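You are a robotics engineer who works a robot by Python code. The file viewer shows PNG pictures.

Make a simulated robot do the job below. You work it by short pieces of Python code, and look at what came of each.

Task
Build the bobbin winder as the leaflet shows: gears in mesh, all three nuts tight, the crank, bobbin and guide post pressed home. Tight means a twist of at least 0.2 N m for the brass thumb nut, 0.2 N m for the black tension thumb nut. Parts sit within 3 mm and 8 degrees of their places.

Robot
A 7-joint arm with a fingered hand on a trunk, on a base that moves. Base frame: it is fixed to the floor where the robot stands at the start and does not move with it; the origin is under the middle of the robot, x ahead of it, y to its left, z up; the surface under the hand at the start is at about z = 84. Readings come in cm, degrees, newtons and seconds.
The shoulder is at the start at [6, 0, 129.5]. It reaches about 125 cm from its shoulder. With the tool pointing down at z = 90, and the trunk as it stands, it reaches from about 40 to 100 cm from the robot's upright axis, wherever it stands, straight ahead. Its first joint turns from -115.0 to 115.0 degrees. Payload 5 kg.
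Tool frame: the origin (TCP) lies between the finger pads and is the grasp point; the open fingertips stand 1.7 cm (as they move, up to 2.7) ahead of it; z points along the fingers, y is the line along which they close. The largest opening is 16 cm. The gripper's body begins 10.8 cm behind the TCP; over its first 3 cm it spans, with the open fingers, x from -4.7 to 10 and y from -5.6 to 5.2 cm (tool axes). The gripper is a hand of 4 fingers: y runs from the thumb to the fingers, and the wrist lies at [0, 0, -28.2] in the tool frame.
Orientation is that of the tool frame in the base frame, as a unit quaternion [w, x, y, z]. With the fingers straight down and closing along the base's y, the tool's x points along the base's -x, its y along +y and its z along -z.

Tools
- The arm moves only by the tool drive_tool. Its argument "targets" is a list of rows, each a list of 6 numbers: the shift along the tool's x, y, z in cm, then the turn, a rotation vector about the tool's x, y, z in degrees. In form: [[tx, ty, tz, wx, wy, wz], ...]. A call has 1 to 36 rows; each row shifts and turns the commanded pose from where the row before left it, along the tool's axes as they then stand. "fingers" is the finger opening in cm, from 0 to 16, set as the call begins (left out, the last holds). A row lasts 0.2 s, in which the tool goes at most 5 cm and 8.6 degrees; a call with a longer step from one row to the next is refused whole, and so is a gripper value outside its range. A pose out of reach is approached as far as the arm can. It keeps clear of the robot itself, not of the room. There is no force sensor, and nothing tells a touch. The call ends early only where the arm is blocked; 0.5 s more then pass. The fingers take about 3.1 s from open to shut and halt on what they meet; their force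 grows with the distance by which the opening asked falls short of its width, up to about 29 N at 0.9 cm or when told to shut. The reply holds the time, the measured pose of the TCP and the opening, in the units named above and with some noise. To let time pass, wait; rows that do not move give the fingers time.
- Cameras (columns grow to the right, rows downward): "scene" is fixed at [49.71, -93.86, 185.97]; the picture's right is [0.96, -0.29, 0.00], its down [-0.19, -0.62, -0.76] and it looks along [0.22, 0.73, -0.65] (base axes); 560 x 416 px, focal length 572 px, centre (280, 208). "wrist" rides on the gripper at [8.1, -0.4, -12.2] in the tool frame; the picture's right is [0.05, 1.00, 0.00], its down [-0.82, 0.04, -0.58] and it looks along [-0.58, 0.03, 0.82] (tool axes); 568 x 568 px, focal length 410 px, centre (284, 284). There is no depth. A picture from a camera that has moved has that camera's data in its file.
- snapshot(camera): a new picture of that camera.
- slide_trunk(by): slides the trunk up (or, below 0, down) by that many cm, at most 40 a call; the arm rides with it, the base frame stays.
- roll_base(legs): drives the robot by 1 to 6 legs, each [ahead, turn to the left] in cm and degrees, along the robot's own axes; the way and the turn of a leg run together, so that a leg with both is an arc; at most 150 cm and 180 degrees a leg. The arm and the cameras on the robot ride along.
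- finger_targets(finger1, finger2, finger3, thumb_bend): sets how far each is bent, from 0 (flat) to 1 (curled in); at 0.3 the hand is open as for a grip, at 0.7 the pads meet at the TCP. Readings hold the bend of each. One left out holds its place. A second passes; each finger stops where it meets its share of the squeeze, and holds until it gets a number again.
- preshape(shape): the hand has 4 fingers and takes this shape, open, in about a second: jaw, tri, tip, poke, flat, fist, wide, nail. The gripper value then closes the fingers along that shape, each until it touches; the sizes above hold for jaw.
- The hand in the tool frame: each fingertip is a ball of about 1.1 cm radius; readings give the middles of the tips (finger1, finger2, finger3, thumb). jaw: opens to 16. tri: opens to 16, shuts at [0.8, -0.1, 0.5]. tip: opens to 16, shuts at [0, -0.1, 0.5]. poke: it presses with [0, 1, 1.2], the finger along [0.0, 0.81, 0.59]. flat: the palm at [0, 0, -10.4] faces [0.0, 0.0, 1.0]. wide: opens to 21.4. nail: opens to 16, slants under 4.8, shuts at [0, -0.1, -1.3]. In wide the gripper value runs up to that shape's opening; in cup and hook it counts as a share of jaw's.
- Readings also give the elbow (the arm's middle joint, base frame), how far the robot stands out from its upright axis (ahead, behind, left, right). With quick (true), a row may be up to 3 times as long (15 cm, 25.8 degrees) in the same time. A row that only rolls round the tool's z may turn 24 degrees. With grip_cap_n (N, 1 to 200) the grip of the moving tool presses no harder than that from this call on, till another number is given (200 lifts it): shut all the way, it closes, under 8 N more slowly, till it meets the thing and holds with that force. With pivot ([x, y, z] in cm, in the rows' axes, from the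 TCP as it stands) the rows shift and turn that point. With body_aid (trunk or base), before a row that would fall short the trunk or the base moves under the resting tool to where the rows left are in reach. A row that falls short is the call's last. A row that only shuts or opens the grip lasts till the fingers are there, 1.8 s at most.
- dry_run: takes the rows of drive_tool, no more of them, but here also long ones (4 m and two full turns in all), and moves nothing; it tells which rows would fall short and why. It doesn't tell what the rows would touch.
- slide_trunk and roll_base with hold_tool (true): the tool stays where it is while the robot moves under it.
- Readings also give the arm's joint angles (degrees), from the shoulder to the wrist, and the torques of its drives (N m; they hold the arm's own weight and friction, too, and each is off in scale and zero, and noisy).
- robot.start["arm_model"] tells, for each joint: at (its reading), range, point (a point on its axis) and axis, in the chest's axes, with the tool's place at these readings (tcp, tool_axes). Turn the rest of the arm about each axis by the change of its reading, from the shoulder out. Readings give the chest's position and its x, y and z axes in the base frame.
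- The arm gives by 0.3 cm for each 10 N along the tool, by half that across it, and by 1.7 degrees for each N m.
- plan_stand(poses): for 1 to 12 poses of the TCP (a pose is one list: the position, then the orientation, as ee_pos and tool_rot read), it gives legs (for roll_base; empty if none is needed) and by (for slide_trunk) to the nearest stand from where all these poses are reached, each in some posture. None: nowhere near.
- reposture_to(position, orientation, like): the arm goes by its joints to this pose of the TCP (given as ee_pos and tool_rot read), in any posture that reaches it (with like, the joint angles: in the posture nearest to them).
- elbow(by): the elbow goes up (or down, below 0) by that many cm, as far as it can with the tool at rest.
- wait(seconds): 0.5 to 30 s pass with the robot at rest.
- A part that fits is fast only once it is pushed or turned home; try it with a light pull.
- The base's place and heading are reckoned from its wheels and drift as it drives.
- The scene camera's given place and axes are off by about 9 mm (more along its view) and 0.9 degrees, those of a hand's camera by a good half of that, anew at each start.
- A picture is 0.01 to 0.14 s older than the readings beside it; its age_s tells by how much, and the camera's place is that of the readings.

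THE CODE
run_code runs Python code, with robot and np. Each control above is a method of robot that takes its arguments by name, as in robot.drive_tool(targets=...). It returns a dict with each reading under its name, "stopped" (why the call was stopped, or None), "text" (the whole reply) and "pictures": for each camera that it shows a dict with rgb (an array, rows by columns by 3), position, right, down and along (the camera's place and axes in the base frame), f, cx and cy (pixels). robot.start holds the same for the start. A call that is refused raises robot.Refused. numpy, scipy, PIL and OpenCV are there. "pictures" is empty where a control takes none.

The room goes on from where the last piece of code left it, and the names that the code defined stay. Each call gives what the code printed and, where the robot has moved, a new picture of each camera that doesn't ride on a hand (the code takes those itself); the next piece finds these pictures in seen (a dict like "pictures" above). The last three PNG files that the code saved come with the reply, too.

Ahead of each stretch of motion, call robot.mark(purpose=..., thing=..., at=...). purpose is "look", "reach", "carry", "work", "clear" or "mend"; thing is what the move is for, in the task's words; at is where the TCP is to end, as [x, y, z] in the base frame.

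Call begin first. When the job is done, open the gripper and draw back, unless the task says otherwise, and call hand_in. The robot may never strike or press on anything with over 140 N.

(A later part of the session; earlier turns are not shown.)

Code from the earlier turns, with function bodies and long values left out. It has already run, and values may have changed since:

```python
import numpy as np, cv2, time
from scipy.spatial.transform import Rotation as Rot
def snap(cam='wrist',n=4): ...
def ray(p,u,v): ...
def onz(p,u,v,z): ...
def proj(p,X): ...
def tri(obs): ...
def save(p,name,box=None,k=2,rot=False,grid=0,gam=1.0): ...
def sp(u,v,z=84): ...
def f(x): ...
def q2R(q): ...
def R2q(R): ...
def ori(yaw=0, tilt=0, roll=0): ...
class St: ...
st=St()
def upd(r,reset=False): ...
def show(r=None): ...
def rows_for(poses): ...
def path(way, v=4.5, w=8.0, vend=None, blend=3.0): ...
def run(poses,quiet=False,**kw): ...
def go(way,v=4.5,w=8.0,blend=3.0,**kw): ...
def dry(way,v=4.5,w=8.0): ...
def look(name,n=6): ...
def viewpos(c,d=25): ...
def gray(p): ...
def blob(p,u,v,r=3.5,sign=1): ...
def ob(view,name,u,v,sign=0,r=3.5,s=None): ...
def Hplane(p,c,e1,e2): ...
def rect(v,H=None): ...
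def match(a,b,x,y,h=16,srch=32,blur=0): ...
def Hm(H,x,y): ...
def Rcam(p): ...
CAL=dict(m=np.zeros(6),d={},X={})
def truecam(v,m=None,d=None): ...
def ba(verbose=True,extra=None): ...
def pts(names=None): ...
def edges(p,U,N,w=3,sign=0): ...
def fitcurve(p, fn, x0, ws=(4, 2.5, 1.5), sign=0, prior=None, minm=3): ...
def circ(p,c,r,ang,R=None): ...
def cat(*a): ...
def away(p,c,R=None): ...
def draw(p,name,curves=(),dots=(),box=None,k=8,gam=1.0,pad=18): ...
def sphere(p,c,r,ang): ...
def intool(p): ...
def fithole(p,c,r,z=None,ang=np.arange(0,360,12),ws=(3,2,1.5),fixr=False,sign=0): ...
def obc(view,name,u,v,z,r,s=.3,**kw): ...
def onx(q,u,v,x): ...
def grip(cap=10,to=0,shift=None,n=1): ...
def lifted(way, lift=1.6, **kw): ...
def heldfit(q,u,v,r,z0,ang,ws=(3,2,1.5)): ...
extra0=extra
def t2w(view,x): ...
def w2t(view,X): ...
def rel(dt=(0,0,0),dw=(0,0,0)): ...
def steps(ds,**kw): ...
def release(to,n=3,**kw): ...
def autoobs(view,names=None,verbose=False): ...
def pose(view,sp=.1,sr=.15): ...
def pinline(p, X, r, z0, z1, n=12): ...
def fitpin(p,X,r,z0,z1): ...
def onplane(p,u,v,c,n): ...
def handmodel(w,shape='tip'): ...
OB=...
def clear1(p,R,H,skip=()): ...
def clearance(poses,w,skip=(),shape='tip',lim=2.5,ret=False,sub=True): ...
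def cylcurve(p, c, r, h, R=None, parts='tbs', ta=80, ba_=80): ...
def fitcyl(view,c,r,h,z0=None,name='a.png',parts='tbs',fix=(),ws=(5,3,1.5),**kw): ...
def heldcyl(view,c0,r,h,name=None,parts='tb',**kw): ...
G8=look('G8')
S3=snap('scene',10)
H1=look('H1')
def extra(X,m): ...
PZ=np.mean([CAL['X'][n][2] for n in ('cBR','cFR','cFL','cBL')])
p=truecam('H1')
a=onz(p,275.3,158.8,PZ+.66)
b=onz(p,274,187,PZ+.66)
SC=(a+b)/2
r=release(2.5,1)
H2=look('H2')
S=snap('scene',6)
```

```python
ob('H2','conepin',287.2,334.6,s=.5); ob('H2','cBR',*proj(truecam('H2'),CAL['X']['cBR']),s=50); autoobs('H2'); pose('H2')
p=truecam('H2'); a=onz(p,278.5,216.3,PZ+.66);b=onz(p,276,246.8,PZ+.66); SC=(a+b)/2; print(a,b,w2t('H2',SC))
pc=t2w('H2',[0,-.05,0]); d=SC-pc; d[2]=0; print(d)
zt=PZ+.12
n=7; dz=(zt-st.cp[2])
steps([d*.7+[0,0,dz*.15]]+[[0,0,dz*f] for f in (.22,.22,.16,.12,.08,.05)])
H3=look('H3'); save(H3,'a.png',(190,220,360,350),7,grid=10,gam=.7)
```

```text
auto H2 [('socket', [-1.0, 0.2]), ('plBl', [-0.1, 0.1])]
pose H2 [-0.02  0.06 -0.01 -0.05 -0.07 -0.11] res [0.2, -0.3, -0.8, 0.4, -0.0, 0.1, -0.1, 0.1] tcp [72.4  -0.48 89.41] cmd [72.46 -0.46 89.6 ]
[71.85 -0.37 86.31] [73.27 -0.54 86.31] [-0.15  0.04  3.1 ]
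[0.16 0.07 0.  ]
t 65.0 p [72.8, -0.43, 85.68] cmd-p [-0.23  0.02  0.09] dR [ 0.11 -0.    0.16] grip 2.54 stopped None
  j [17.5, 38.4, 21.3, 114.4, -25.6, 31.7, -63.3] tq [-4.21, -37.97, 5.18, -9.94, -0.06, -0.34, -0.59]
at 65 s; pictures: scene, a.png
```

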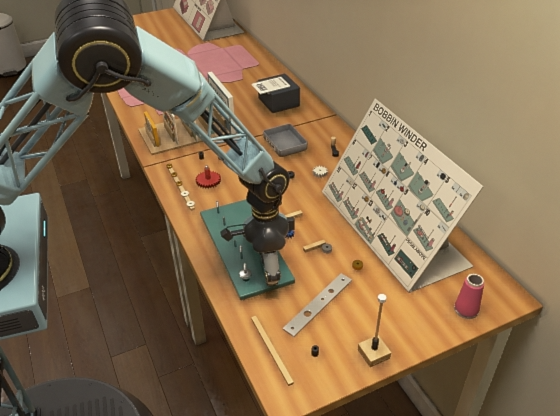

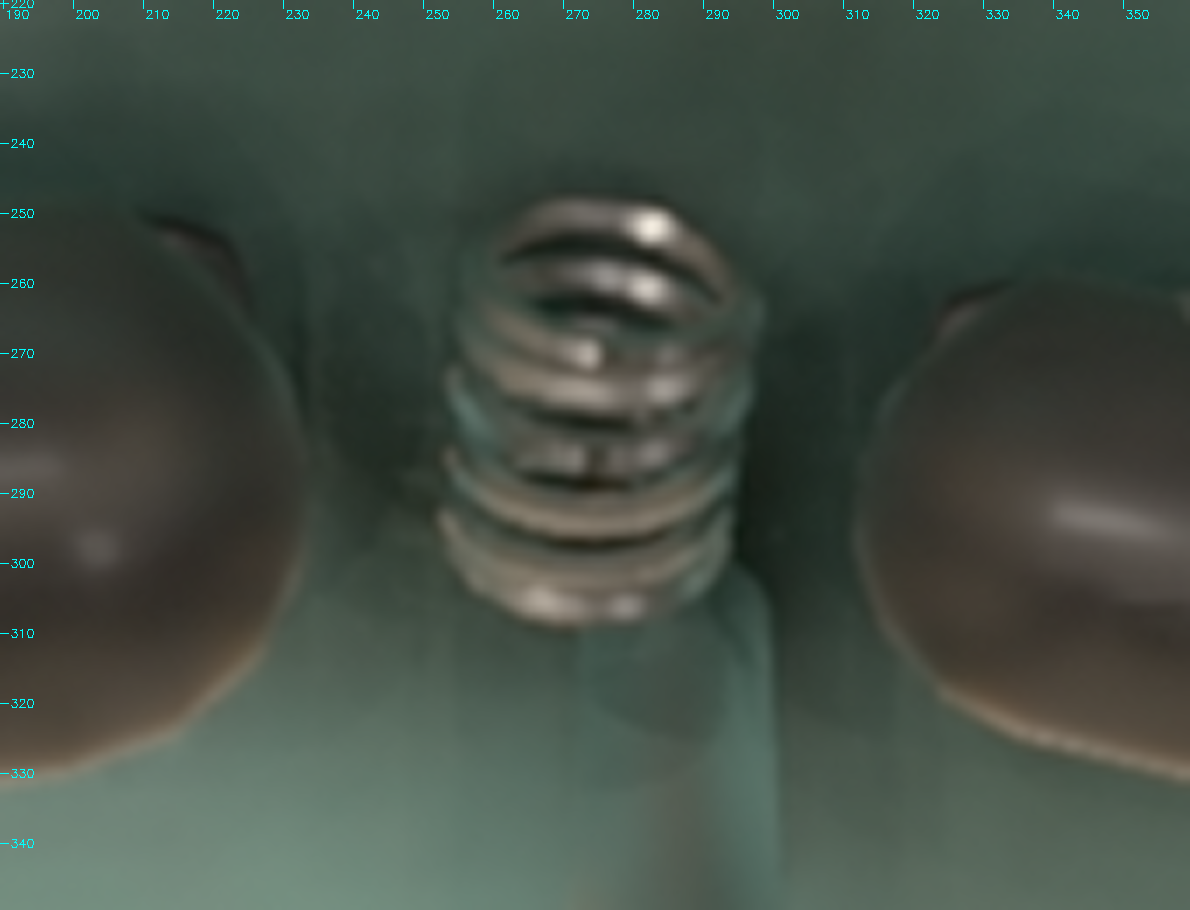

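```python
steps([[0,0,-.1],[0,0,-.08]])
grip(5)
H4=look('H4'); save(H4,'a.png',(190,220,360,350),7,grid=10,gam=.7)
```

```text
t 65.9 p [72.62, -0.45, 85.64] cmd-p [-0.05  0.04 -0.05] dR [ 0.11 -0.    0.16] grip 2.52 stopped None
  j [17.4, 38.4, 21.2, 114.5, -25.7, 31.5, -63.2] tq [-4.71, -36.39, 5.42, -8.93, 0.08, -0.1, -0.65]
t 66.6 p [72.62, -0.46, 85.62] cmd-p [-0.05  0.05 -0.03] dR [ 0.11 -0.    0.16] grip 1.64 stopped None
  j [17.4, 38.5, 21.1, 114.5, -25.7, 31.5, -63.2] tq [-4.26, -35.8, 5.46, -9.45, 0.23, -0.5, -0.64]
  tips [[2.98, 12.46, -1.51], [-0.01, 1.78, -1.22], [-3.03, 12.43, -1.37], [0.02, -2.05, -1.39]] [0.01, 0.72, 0.01, 0.57]
at 67 s; pictures: scene, a.png
```

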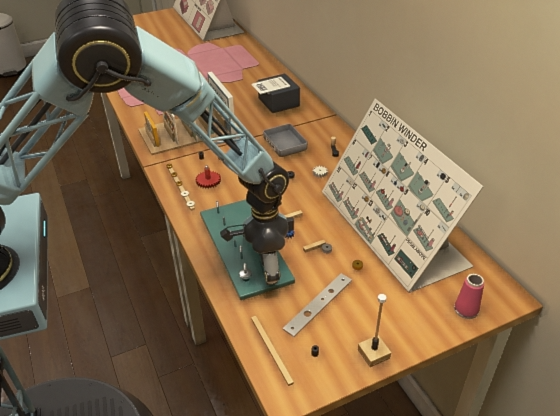

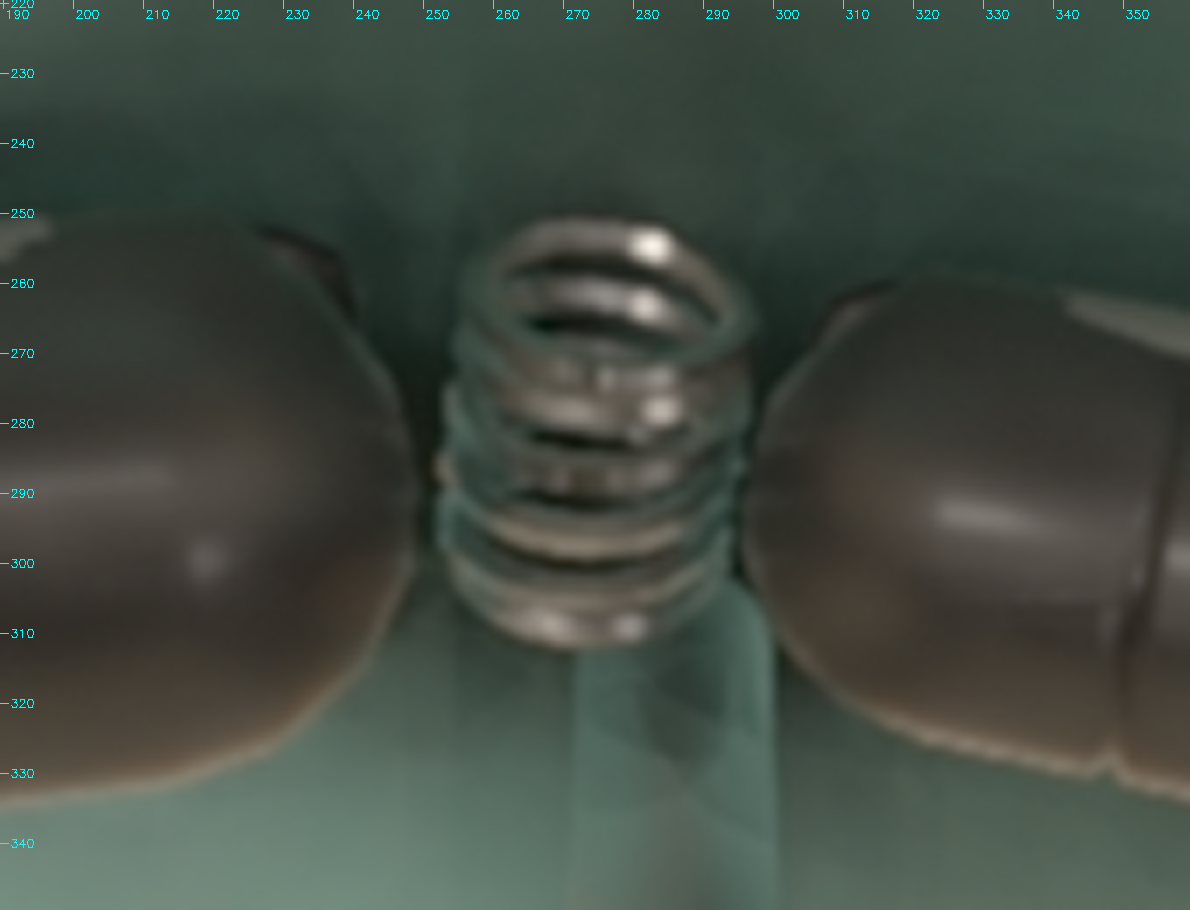

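```python
steps([[0,0,.06],[0,0,.04],[0,0,0],[0,0,0],[0,0,0]],fingers=0,grip_cap_n=5); print(st.r['fingertips'])
H5=look('H5'); save(H5,'a.png',(190,220,360,350),7,grid=10,gam=.7)
```

```text
t 68.1 p [72.55, -0.28, 85.77] cmd-p [ 0.02 -0.13 -0.08] dR [-1.13  0.28  0.04] grip 0.84 stopped None
  j [18.7, 38.5, 22.3, 114.5, -24.8, 31.3, -64.4] tq [-1.28, -34.34, 2.61, -8.13, -0.72, 0.45, -0.45]
[[2.98, 11.38, -0.67], [0.01, 1.24, -1.13], [-3.02, 11.43, -0.67], [-0.06, -1.82, -1.5]]
at 68 s; pictures: scene, a.png
```

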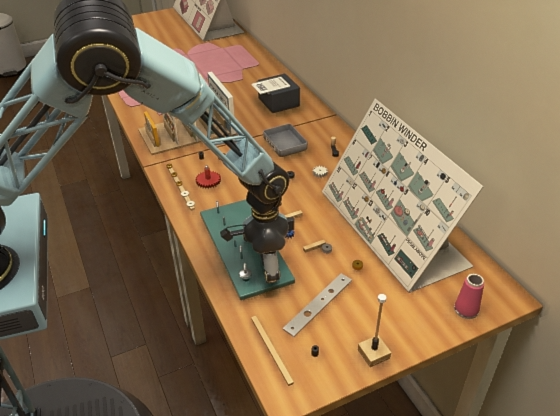

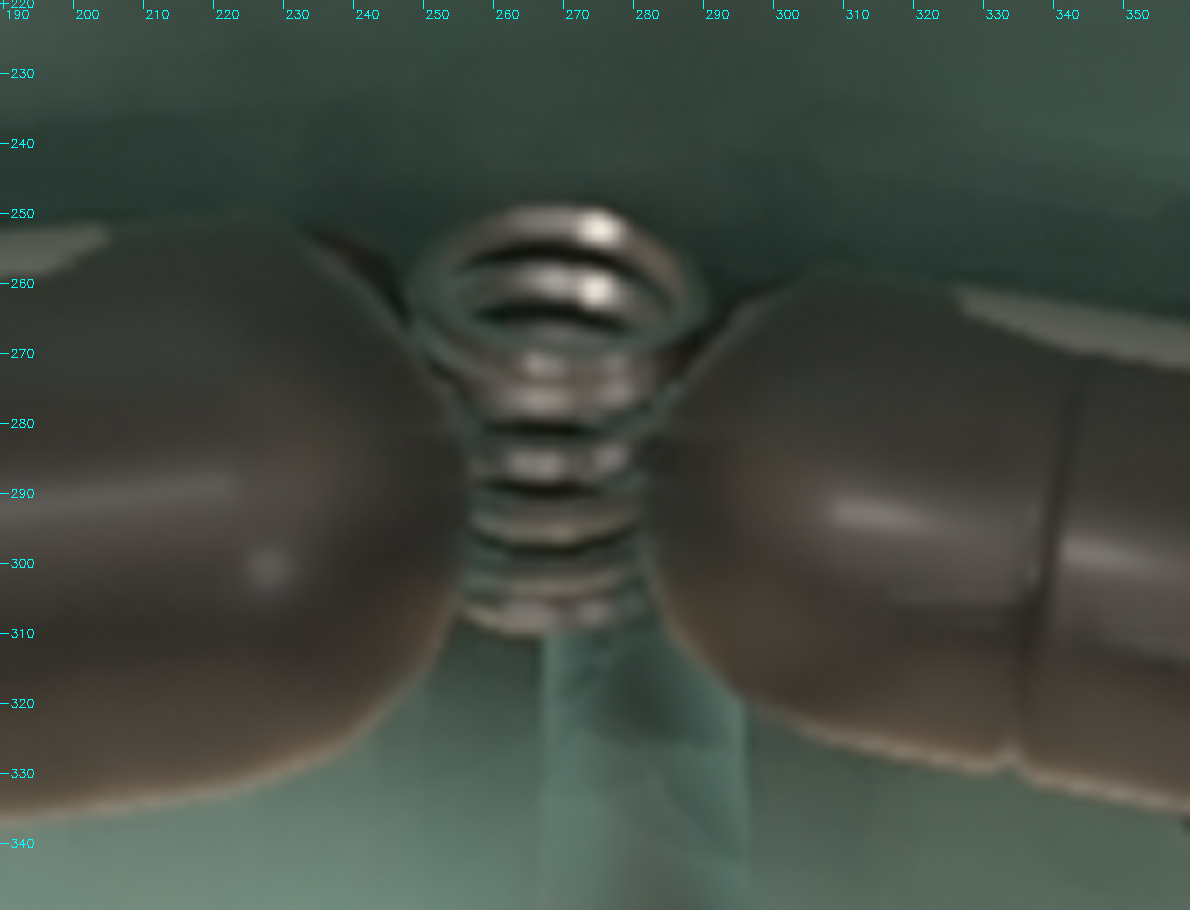

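```python
OB['tstud']=(66.9,-1.43,.3,90.8); OB['discs']=(66.9,-1.43,1.4,88.0); ts=CAL['X']['tstud']
hs=np.array([0,-.25,-.55])
for al_ in (50,65,80):
    Rh=ori(al_-180,-85); hov=np.array([ts[0],ts[1],ts[2]+.75+1.6])-Rh.apply(hs)
    way=[(st.cp+[0,0,4],None),([71.5,-.6,95],None),([68.5,-1.3,97],ori(-60,-40)),(hov+[0,0,2],Rh),(hov,Rh)]
    ps=path(way); print(al_,hov); clearance(ps[3:],1.2,lim=2.2); clearance([(hov-[0,0,2.9],Rh)],1.2,lim=2.2); dry(way+[(hov-[0,0,2.9],Rh)])
```

```text
50 [67.44 -1.17 93.11]
clear 20 [('tstud', 1.54, 'ttip', 19)]
clear 1 [('tstud', 0.33, 'ttip', 0), ('discs', 0.99, 'ttip', 0), ('table', 1.79, 'body', 0)]
23 every row is in reach
fingertips at the last pose, as now bent (base frame): [[76.0, -9.0, 93.1], [67.7, -3.0, 90.1], [75.7, -9.4, 87.1], [65.2, -1.3, 90.2]]
65 [67.36 -1.04 93.11]
clear 18 [('tstud', 1.54, 'ttip', 17)]
clear 1 [('tstud', 0.33, 'ttip', 0), ('plate', 0.81, 'idle', 0), ('discs', 0.99, 'ttip', 0), ('table', 1.79, 'body', 0)]
22 every row is in reach
fingertips at the last pose, as now bent (base frame): [[77.6, -6.4, 93.1], [68.1, -2.8, 90.2], [77.4, -6.9, 87.1], [65.2, -1.7, 90.2]]
80 [67.24 -0.93 93.11]
clear 17 [('tstud', 1.54, 'ttip', 16)]
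clear 1 [('tstud', 0.33, 'ttip', 0), ('plate', 0.5, 'idle', 0), ('discs', 0.98, 'ttip', 0), ('table', 1.79, 'body', 0)]
20 every row is in reach
fingertips at the last pose, as now bent (base frame): [[78.5, -3.4, 93.1], [68.4, -2.4, 90.2], [78.5, -4.0, 87.2], [65.3, -2.1, 90.2]]
at 68 s; pictures: scene
```

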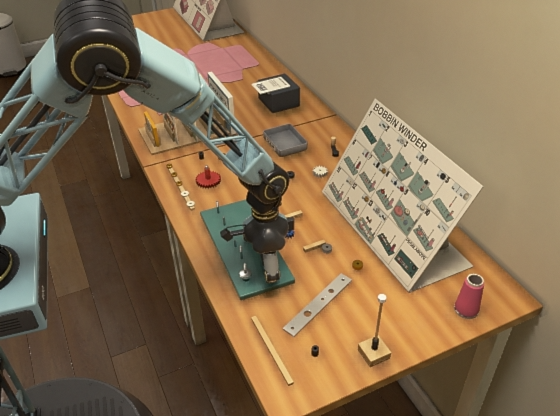

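```python
steps([[0,0,.4],[0,0,.8],[0,0,.8],[0,0,.8]])
H6=look('H6',3); save(H6,'a.png',(190,220,360,350),7,grid=10,gam=.7)
```

```text
t 69.5 p [72.66, -0.48, 88.25] cmd-p [-0.09  0.07  0.24] dR [ 0.11 -0.    0.04] grip 0.56 stopped None
  j [18.8, 36.1, 22.8, 114.3, -24.1, 34.1, -64.6] tq [-2.91, -36.75, 5.85, -10.16, 0.07, -0.21, -0.48]
at 70 s; pictures: scene, a.png
```

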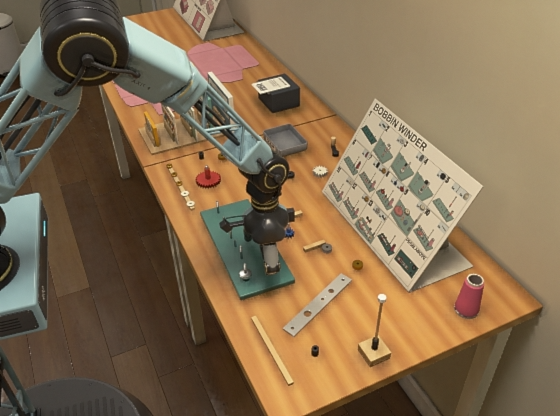

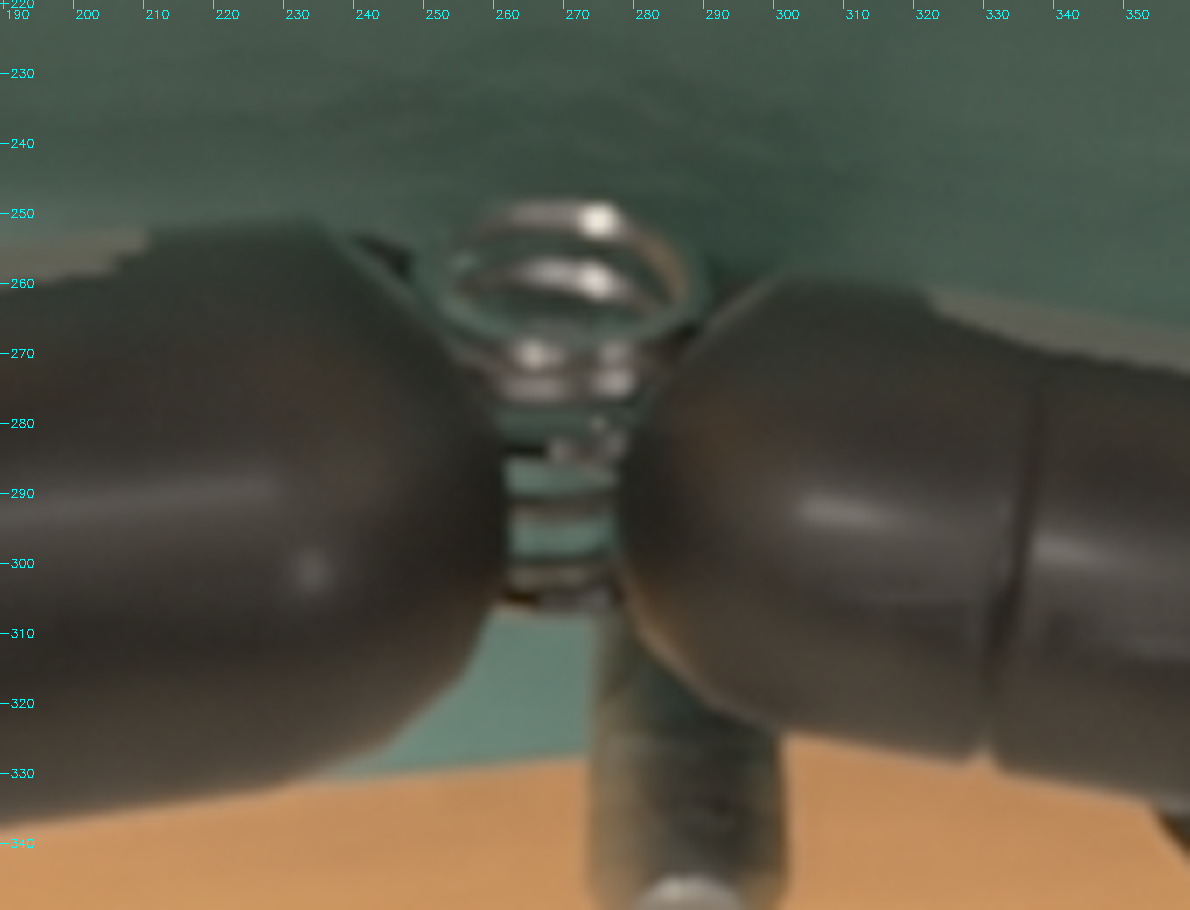

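```python
for i in range(2):
    r=upd(robot.wait(seconds=1.5)); print(r['clock'],r['grip_width'],r['fingertips'])
H7=look('H7',3); save(H7,'a.png',(190,220,360,350),7,grid=10,gam=.7)
```

```text
71.0 0.53 [[3.0, 9.99, 0.22], [-0.03, 1.17, -1.23], [-3.03, 9.98, 0.23], [0.02, -1.6, -1.51]]
72.5 0.5 [[3.0, 9.99, 0.22], [-0.03, 1.17, -1.23], [-3.03, 9.98, 0.23], [0.02, -1.6, -1.51]]
at 73 s; pictures: scene, a.png
```

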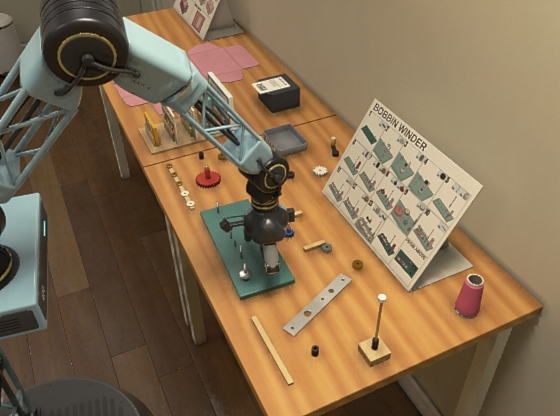

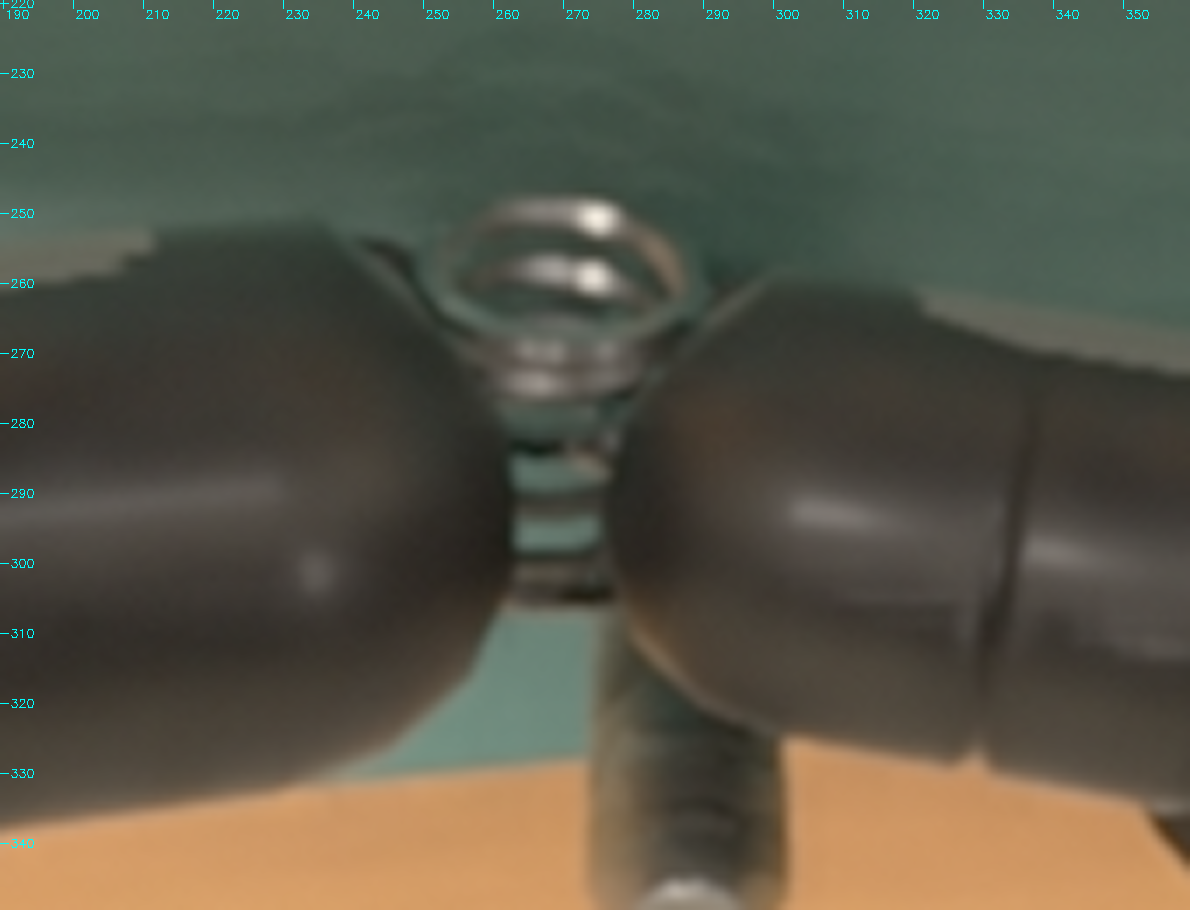

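```python
hs=np.array([0.05,-.22,-.42]); Rh=ori(62-180,-86); hov=np.array([ts[0],ts[1],ts[2]+.75+1.5])-Rh.apply(hs)
way=[([72.2,-.5,94],None),([68.5,-1.3,96.5],ori(-60,-42)),(hov+[0,0,1.5],Rh),(hov,Rh)]
clearance(path(way)[2:],1.2,lim=2.2)
robot.mark(purpose='mend',thing='spring',at=(hov-[0,0,2.8]).tolist())
go(way,v=3,w=7.5,blend=1.5)
H8=look('H8',4); save(H8,'a.png',k=2,grid=50); save(H8,'b.png',(200,230,340,400),7,grid=10,gam=.7)
```

```text
clear 19 [('tstud', 1.42, 'ttip', 18)]
t 77.5 p [67.27, -1.17, 92.7] cmd-p [0.02 0.   0.28] dR [0.02 0.23 0.08] grip 0.5 stopped None
  j [70.1, 66.4, 41.4, 124.8, 64.4, 50.1, -78.4] tq [-3.45, -37.26, 14.42, -1.77, 0.1, 1.85, -0.49]
at 78 s; pictures: scene, a.png, b.png
```

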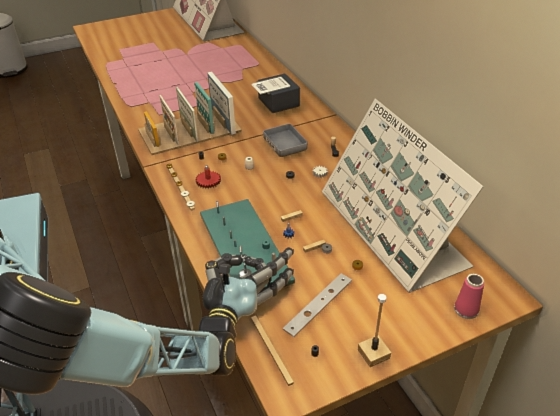

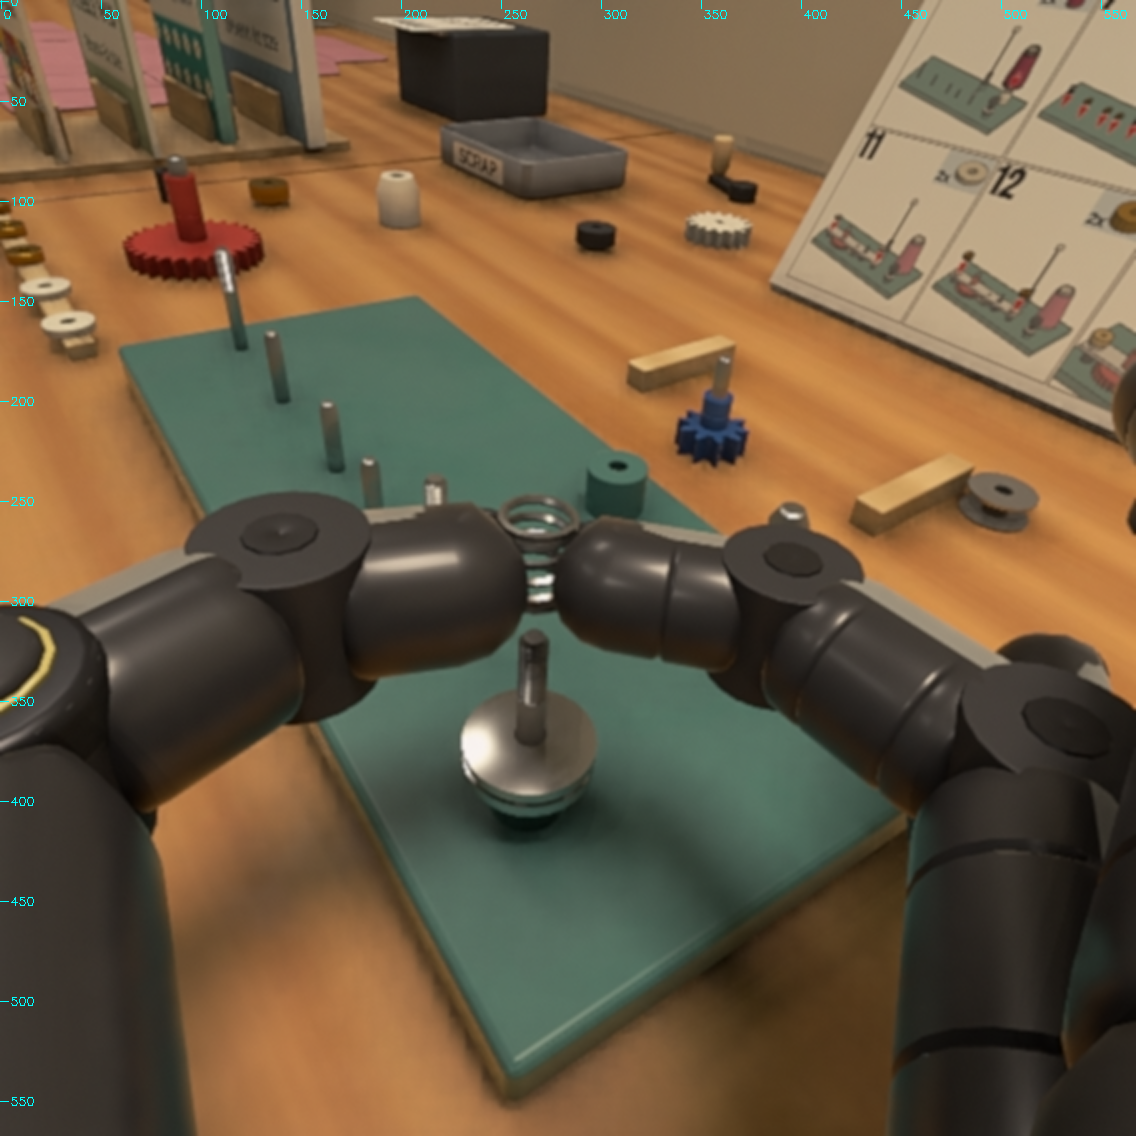

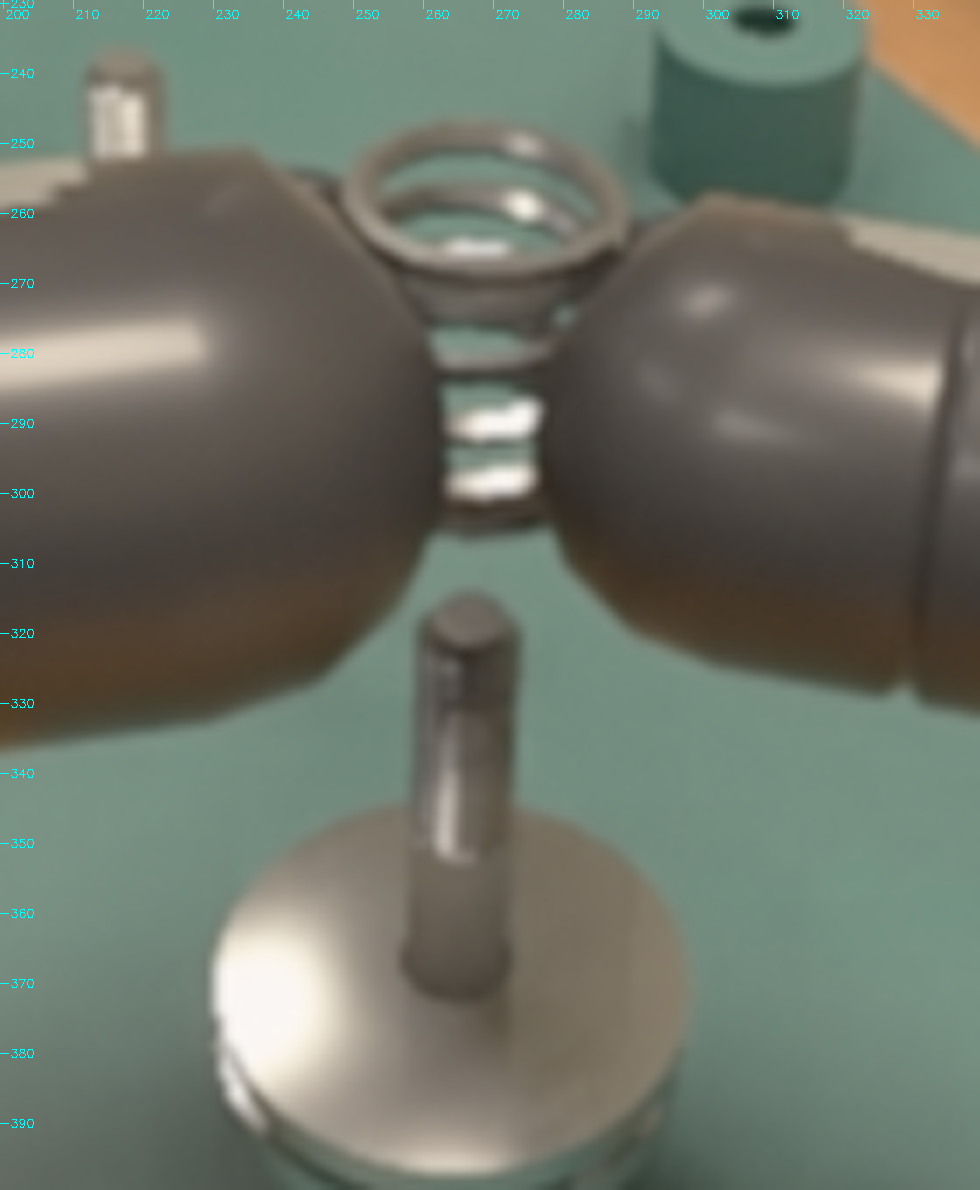

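```python
for n,(u,v) in dict(tstud=(266.5,318.2),studR=(217,239),ax3=(185,230.3),ax2=(164.5,202),ax1=(135.5,166.7),studL=(111,125.7),blue=(362,179.7),conepin=(395,254.5),cFL=(60,174),cBL=(208,148),red=(88,79.3),idler=(360,111),handle=(361,69.5)).items(): ob('H8',n,u,v,s=.7)
ob('H8','bobbin',502,245,-1,r=4,s=.5);ob('H8','white',198,87.5,-1,r=3,s=.5);ob('H8','ww1',33.7,161,-1,r=3,s=.6);ob('H8','ww2',22.5,143,-1,r=3,s=.6)
autoobs('H8',['socket']); ba(True,extra); pts()
q=intool(H8)
xr,E,res=fitcurve(q,lambda x:circ(q,x,.664,np.arange(0,360,10),Rot.from_euler('y',90,degrees=True)),onx(q,268.6,258,.78),ws=(2,1.5)); print('ring by size',xr,res,'by x',onx(q,*proj(q,xr),.78))
draw(H8,'a.png',[],[E],k=10)
top=(xr+2*onx(q,*proj(q,xr),.78))/3; foot=top-[1.465,0,0]; print('foot',t2w('H8',foot),'top',t2w('H8',top),'stud',CAL['X']['tstud'])
```

```text
blob moved H8 white 198 87.5 198.0773837093832 80.76326908976431
auto H8 [('socket', [2.1, 0.8])]
mount [ 0.23  0.04  0.35 -0.07  0.21  0.02] sd [0.03 0.03 0.04 0.07 0.06 0.07] cost 44.02017593595642 544
  D2 [-0.08  0.02  0.02 -0.03  0.   -0.01]
  D4 [-0.08 -0.09  0.06 -0.14 -0.   -0.03]
  E1 [ 0.01  0.    0.    0.   -0.   -0.  ]
  E3 [ 0.01 -0.04 -0.04 -0.05  0.01  0.1 ]
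  E4 [ 0.05  0.02  0.01  0.05 -0.03  0.  ]
  F0 [ 0.05  0.01  0.01 -0.06 -0.05 -0.05]
  G7 [ 0.01 -0.01  0.03 -0.   -0.01 -0.01]
  H1 [ 0.05 -0.04 -0.09 -0.01  0.    0.  ]
  H2 [-0.02  0.03 -0.01 -0.03 -0.02 -0.06]
  H8 [-0.07  0.01  0.02  0.06 -0.02  0.06]
  L1 [ 0.    0.01  0.02  0.06 -0.   -0.  ]
  L2 [-0.02 -0.03 -0.02 -0.06  0.03  0.04]
  S [-0.6   0.9   0.12  0.4   0.93 -0.35]
  W0 [-0.01 -0.08 -0.02 -0.    0.04 -0.12]
ax1 [66.33 18.86 88.57] [0.03 0.04 0.06]
ax2 [66.85 13.35 88.31] [0.03 0.03 0.05]
ax3 [67.14 10.08 87.97] [0.03 0.03 0.05]
black [89.87 35.49 85.34] [0.12 0.06 0.17]
blue [81.76 11.72 88.03] [0.04 0.04 0.05]
brassL [72.79 50.9  85.37] [0.08 0.1  0.21]
cBL [74.87 27.53 85.7 ] [0.06 0.06 0.06]
cBR [77.96 -5.04 85.7 ] [0.06 0.04 0.07]
cFL [61.33 26.26 85.7 ] [0.06 0.07 0.07]
cFR [64.31 -6.28 85.69] [0.05 0.06 0.06]
conepin [74.19 -0.16 90.79] [0.04 0.03 0.06]
disc1 [ 66.19 -14.5   85.29] [0.04 0.05 0.08]
disc2 [ 67.08 -20.42  85.29] [0.04 0.06 0.08]
handle [107.42  46.19  87.52] [0.14 0.1  0.12]
idler [98.86 34.43 85.21] [0.09 0.06 0.09]
plA [ 73.17 -17.67  84.64] [0.05 0.06 0.07]
plBig [ 77.67 -14.86  84.64] [0.05 0.05 0.07]
plId [ 82.38 -11.95  84.64] [0.06 0.05 0.07]
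red [66.39 41.13 89.45] [0.06 0.06 0.1 ]
socket [74.5   7.6  87.43] [0.03 0.03 0.05]
spacerL [66.72 53.18 86.2 ] [0.07 0.12 0.21]
spacerR [ 75.72 -25.11  86.11] [0.07 0.09 0.09]
studL [65.86 24.12 89.96] [0.04 0.04 0.06]
studR [67.58  5.43 89.97] [0.04 0.03 0.05]
tstud [66.91 -1.46 90.79] [0.03 0.03 0.05]
white [79.67 44.12 87.09] [0.07 0.06 0.09]
ww1 [59.46 31.15 85.32] [0.04 0.05 0.08]
ww2 [58.72 36.08 85.33] [0.05 0.06 0.09]
stripL [ 65.24 -12.13  84.79] [0.04 0.07 0.17]
stripR [ 66.37 -11.91  84.86] [0.05 0.07 0.17]
stripRb [ 66.36 -11.87  84.23] [0.05 0.07 0.17]
boss [66.91 -1.46 86.92] [0.03 0.03 0.08]
plBl [ 85.16 -10.18  84.67] [0.09 0.06 0.09]
bobbin [89.3   3.45 85.12] [0.11 0.06 0.09]
brassR [94.19 -4.61 85.46] [0.13 0.06 0.12]
plB [89.12 -7.75 84.64] [0.08 0.06 0.07]
ring by size [ 0.81 -0.24 -0.49] 0.26879080639283 by x [ 0.78 -0.24 -0.45]
foot [66.86 -1.56 92.1 ] top [66.91 -1.48 93.56] stud [66.91 -1.46 90.79]
at 78 s; pictures: a.png
```

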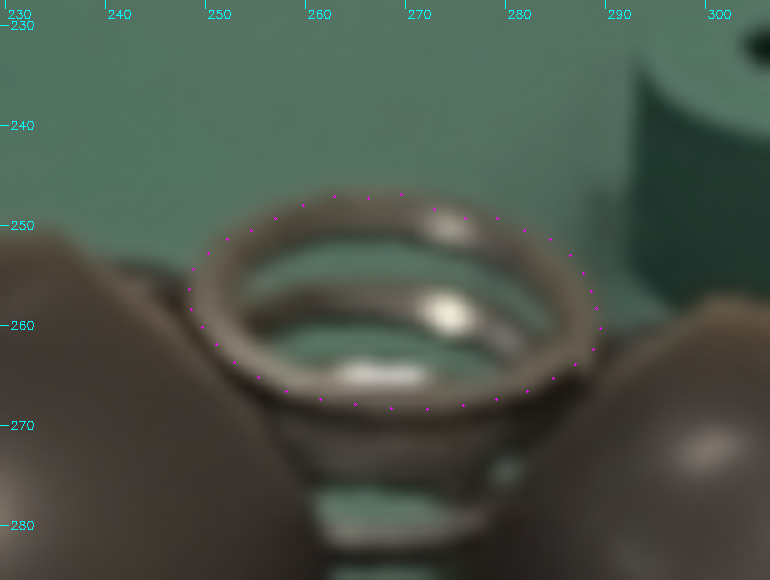

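```python
steps([[.02,.05,-.3],[0,0,-.45],[0,0,-.35],[0,0,-.25],[0,0,-.25],[0,0,-.3]])
H9=look('H9',4); save(H9,'a.png',(200,230,340,380),7,grid=10,gam=.7); print(st.r['elbow'],st.r['fingertips'])
```

```text
t 79.0 p [67.37, -1.12, 90.87] cmd-p [-0.06  0.    0.21] dR [0.02 0.23 0.08] grip 0.49 stopped None
  j [69.5, 68.5, 40.4, 123.7, 63.7, 49.8, -79.3] tq [-3.28, -37.73, 14.08, -1.85, 0.13, 1.67, -0.68]
[32.42, -43.66, 129.49] [[3.0, 9.99, 0.22], [-0.03, 1.17, -1.23], [-3.03, 9.98, 0.23], [0.02, -1.6, -1.51]]
at 79 s; pictures: scene, a.png
```

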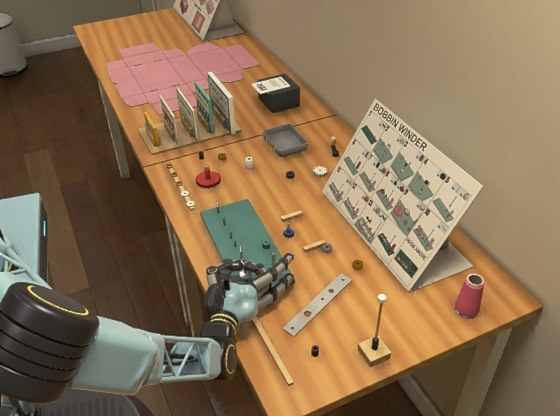

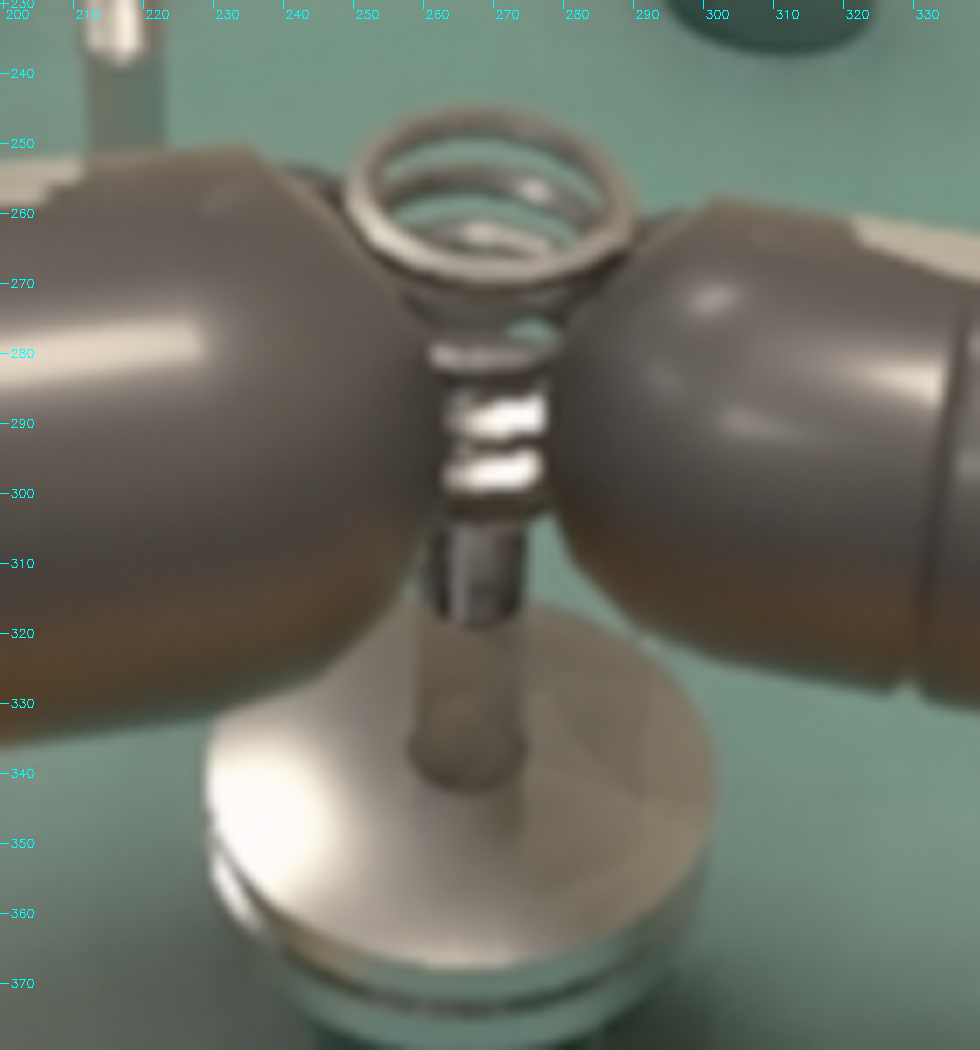

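```python
ez=st.cR.apply([0,0,1])*[1,1,0]
steps([ez*.05+[0,0,-.2],[0,0,-.25],[0,0,-.25]],quiet=True)
H10=look('H10',3); save(H10,'a.png',(200,230,340,380),6,grid=10,gam=.7); show()
```

```text
t 80.1 p [67.46, -1.2, 90.13] cmd-p [-0.13  0.13  0.25] dR [0.02 0.23 0.08] grip 0.51 stopped None
  j [68.8, 68.9, 39.5, 123.2, 64.0, 50.3, -80.0] tq [-3.54, -37.89, 14.86, -1.7, 0.35, 1.53, -0.65]
at 80 s; pictures: scene, a.png
```

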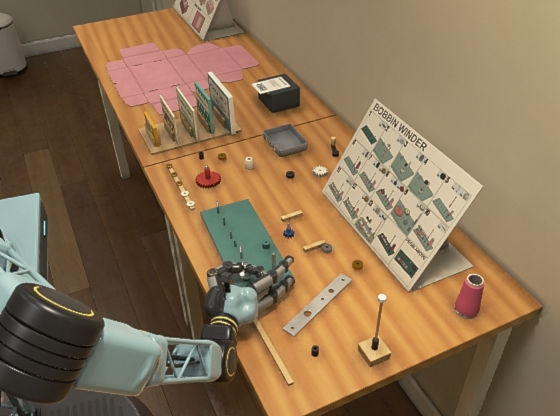

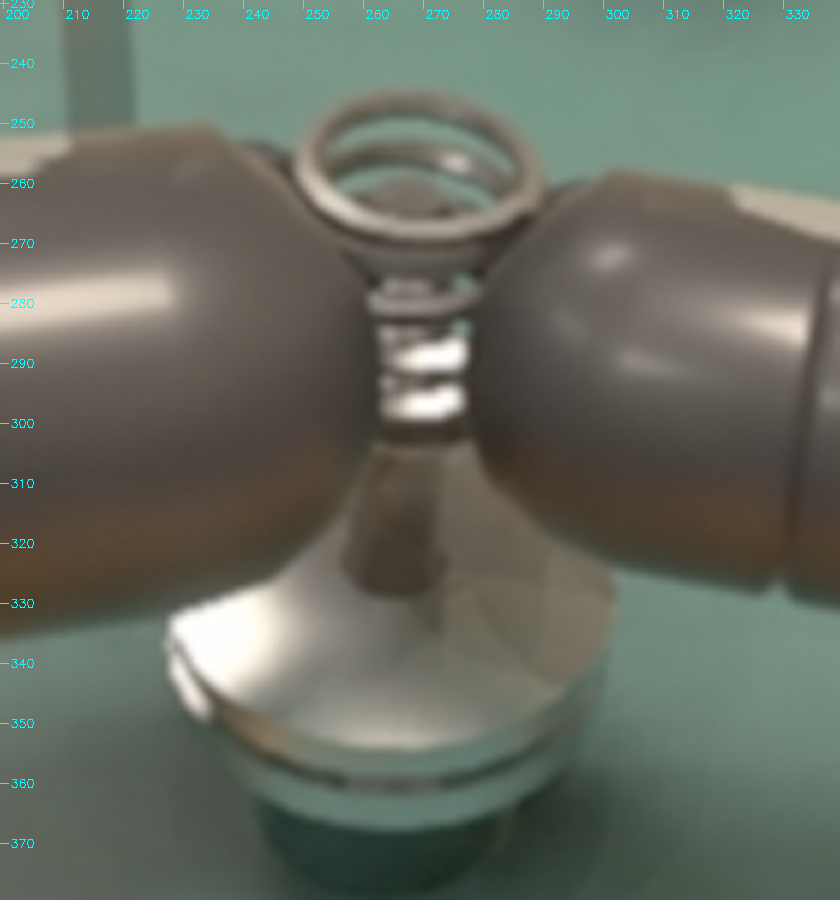

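```python
robot.mark(purpose='clear',thing='spring',at=[67.3,-1.2,95])
r=upd(robot.preshape(shape='tip')); show()
H11=look('H11',4); save(H11,'a.png',(200,230,340,390),6,grid=10,gam=.7)
p=truecam('H8')
x=fitcyl('H8',CAL['X']['black'],1.15,1.1,z0=84.27,name='b.png',ws=(3,2,1.5))
```

```text
t 81.0 p [67.45, -1.21, 90.14] cmd-p [-0.12  0.14  0.24] dR [0.17 0.13 0.15] grip 15.01 stopped None
  j [68.8, 68.9, 39.5, 123.2, 64.0, 50.3, -80.0] tq [-3.08, -37.94, 14.42, -0.57, 0.08, 1.83, -0.63]
cyl H8 [89.852, 35.618, 1.249, 1.147] res 0.09
at 81 s; pictures: scene, a.png, b.png
```

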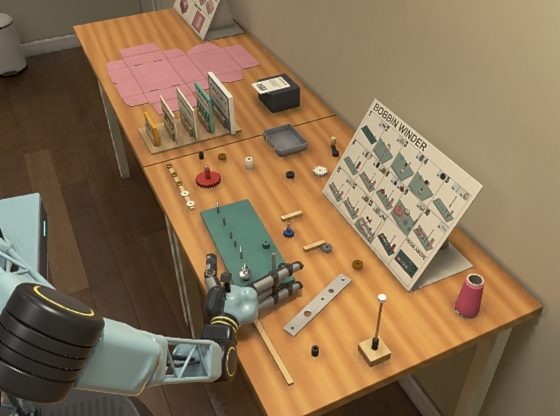

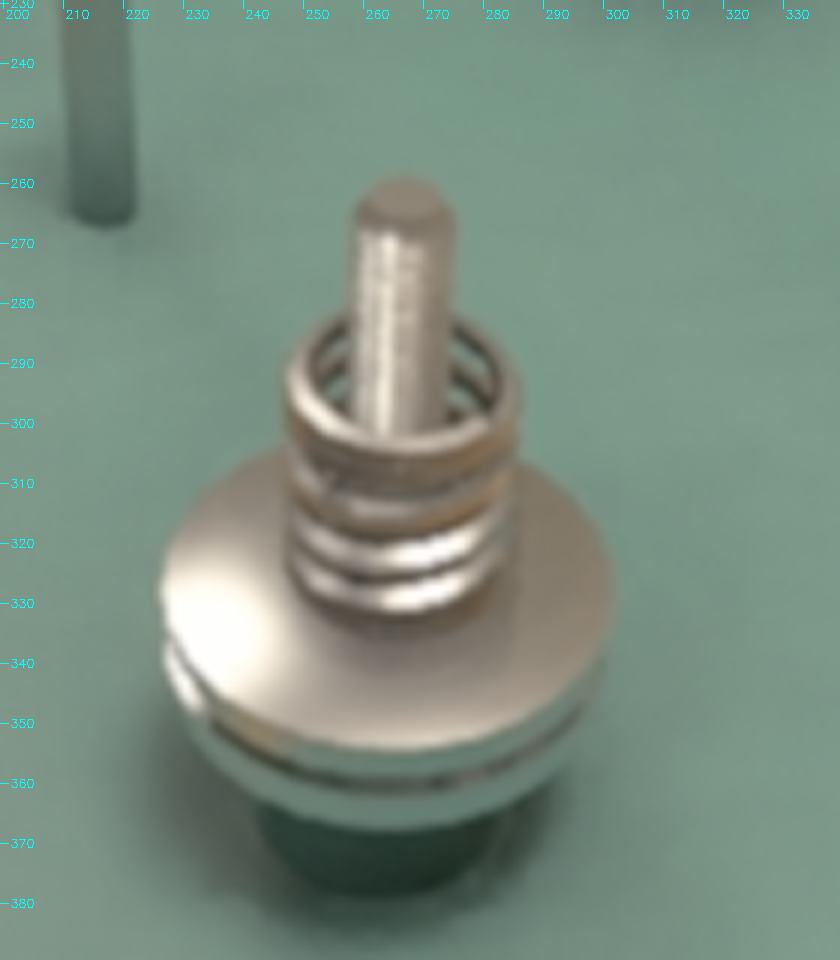

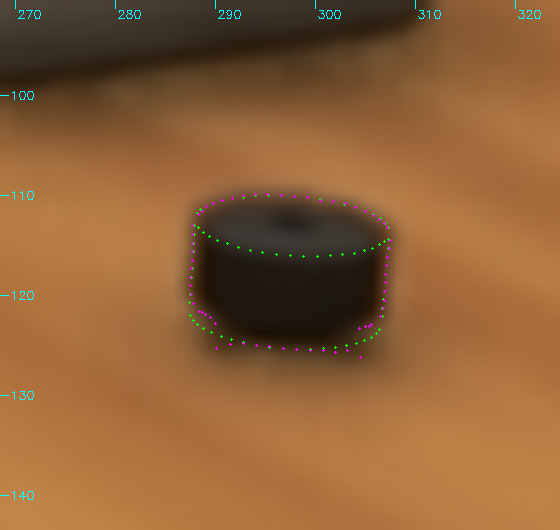

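```python
def zon(p,u,v,xy):
    o,d=ray(p,u,v); t=((np.array(xy[:2])-o[:2])@d[:2])/(d[:2]@d[:2]); return (o+d*t)[2]
ob('H11','tstud',266.6,262.8,s=.4); autoobs('H11',['socket']); pose('H11'); p=truecam('H11'); ts=CAL['X']['tstud']
print('spring top',zon(p,266.3,292.5,ts),'disc rim',zon(p,264,328.5,ts))
OB['tspring']=(ts[0],ts[1],.7,89.4)
bn=np.array([89.87,35.52,85.35]); YN=85
way=[(st.cp+[0,0,7],None),([72,6,100],ori(-55,-40)),([80,20,100],ori(10)),([bn[0],bn[1],95],ori(YN)),([bn[0],bn[1],89.5],None)]
clearance(path(way)[:4],15,lim=2);clearance(path(way)[4:],6,lim=2); dry(way)
robot.mark(purpose='reach',thing='black tension thumb nut',at=[bn[0],bn[1],85.9])
go(way,fingers=4.0)
N1=look('N1'); save(N1,'a.png',k=2,grid=50)
```

```text
auto H11 [('socket', [-1.1, -0.6])]
pose H11 [ 0.06 -0.05 -0.03  0.03  0.    0.05] res [0.1, 0.0, -0.1, -0.0] tcp [67.43 -1.17 90.14] cmd [67.33 -1.07 90.38]
spring top 89.51047260922103 disc rim 87.72459656095538
clear 4 []
clear 29 []
33 every row is in reach
fingertips at the last pose, as now bent (base frame): [[77.6, 33.5, 90.5], [81.4, 36.2, 88.6], [78.2, 39.5, 90.5], [98.8, 34.6, 88.8]]
t 88.2 p [90.04, 35.29, 89.25] cmd-p [-0.17  0.23  0.25] dR [0.09 0.24 0.11] grip 4.13 stopped None
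  j [-2.8, 63.2, 44.0, 67.9, -43.4, 64.9, -126.9] tq [-4.74, -51.13, 11.85, -12.52, -0.19, -0.21, -0.65]
at 88 s; pictures: scene, a.png
```

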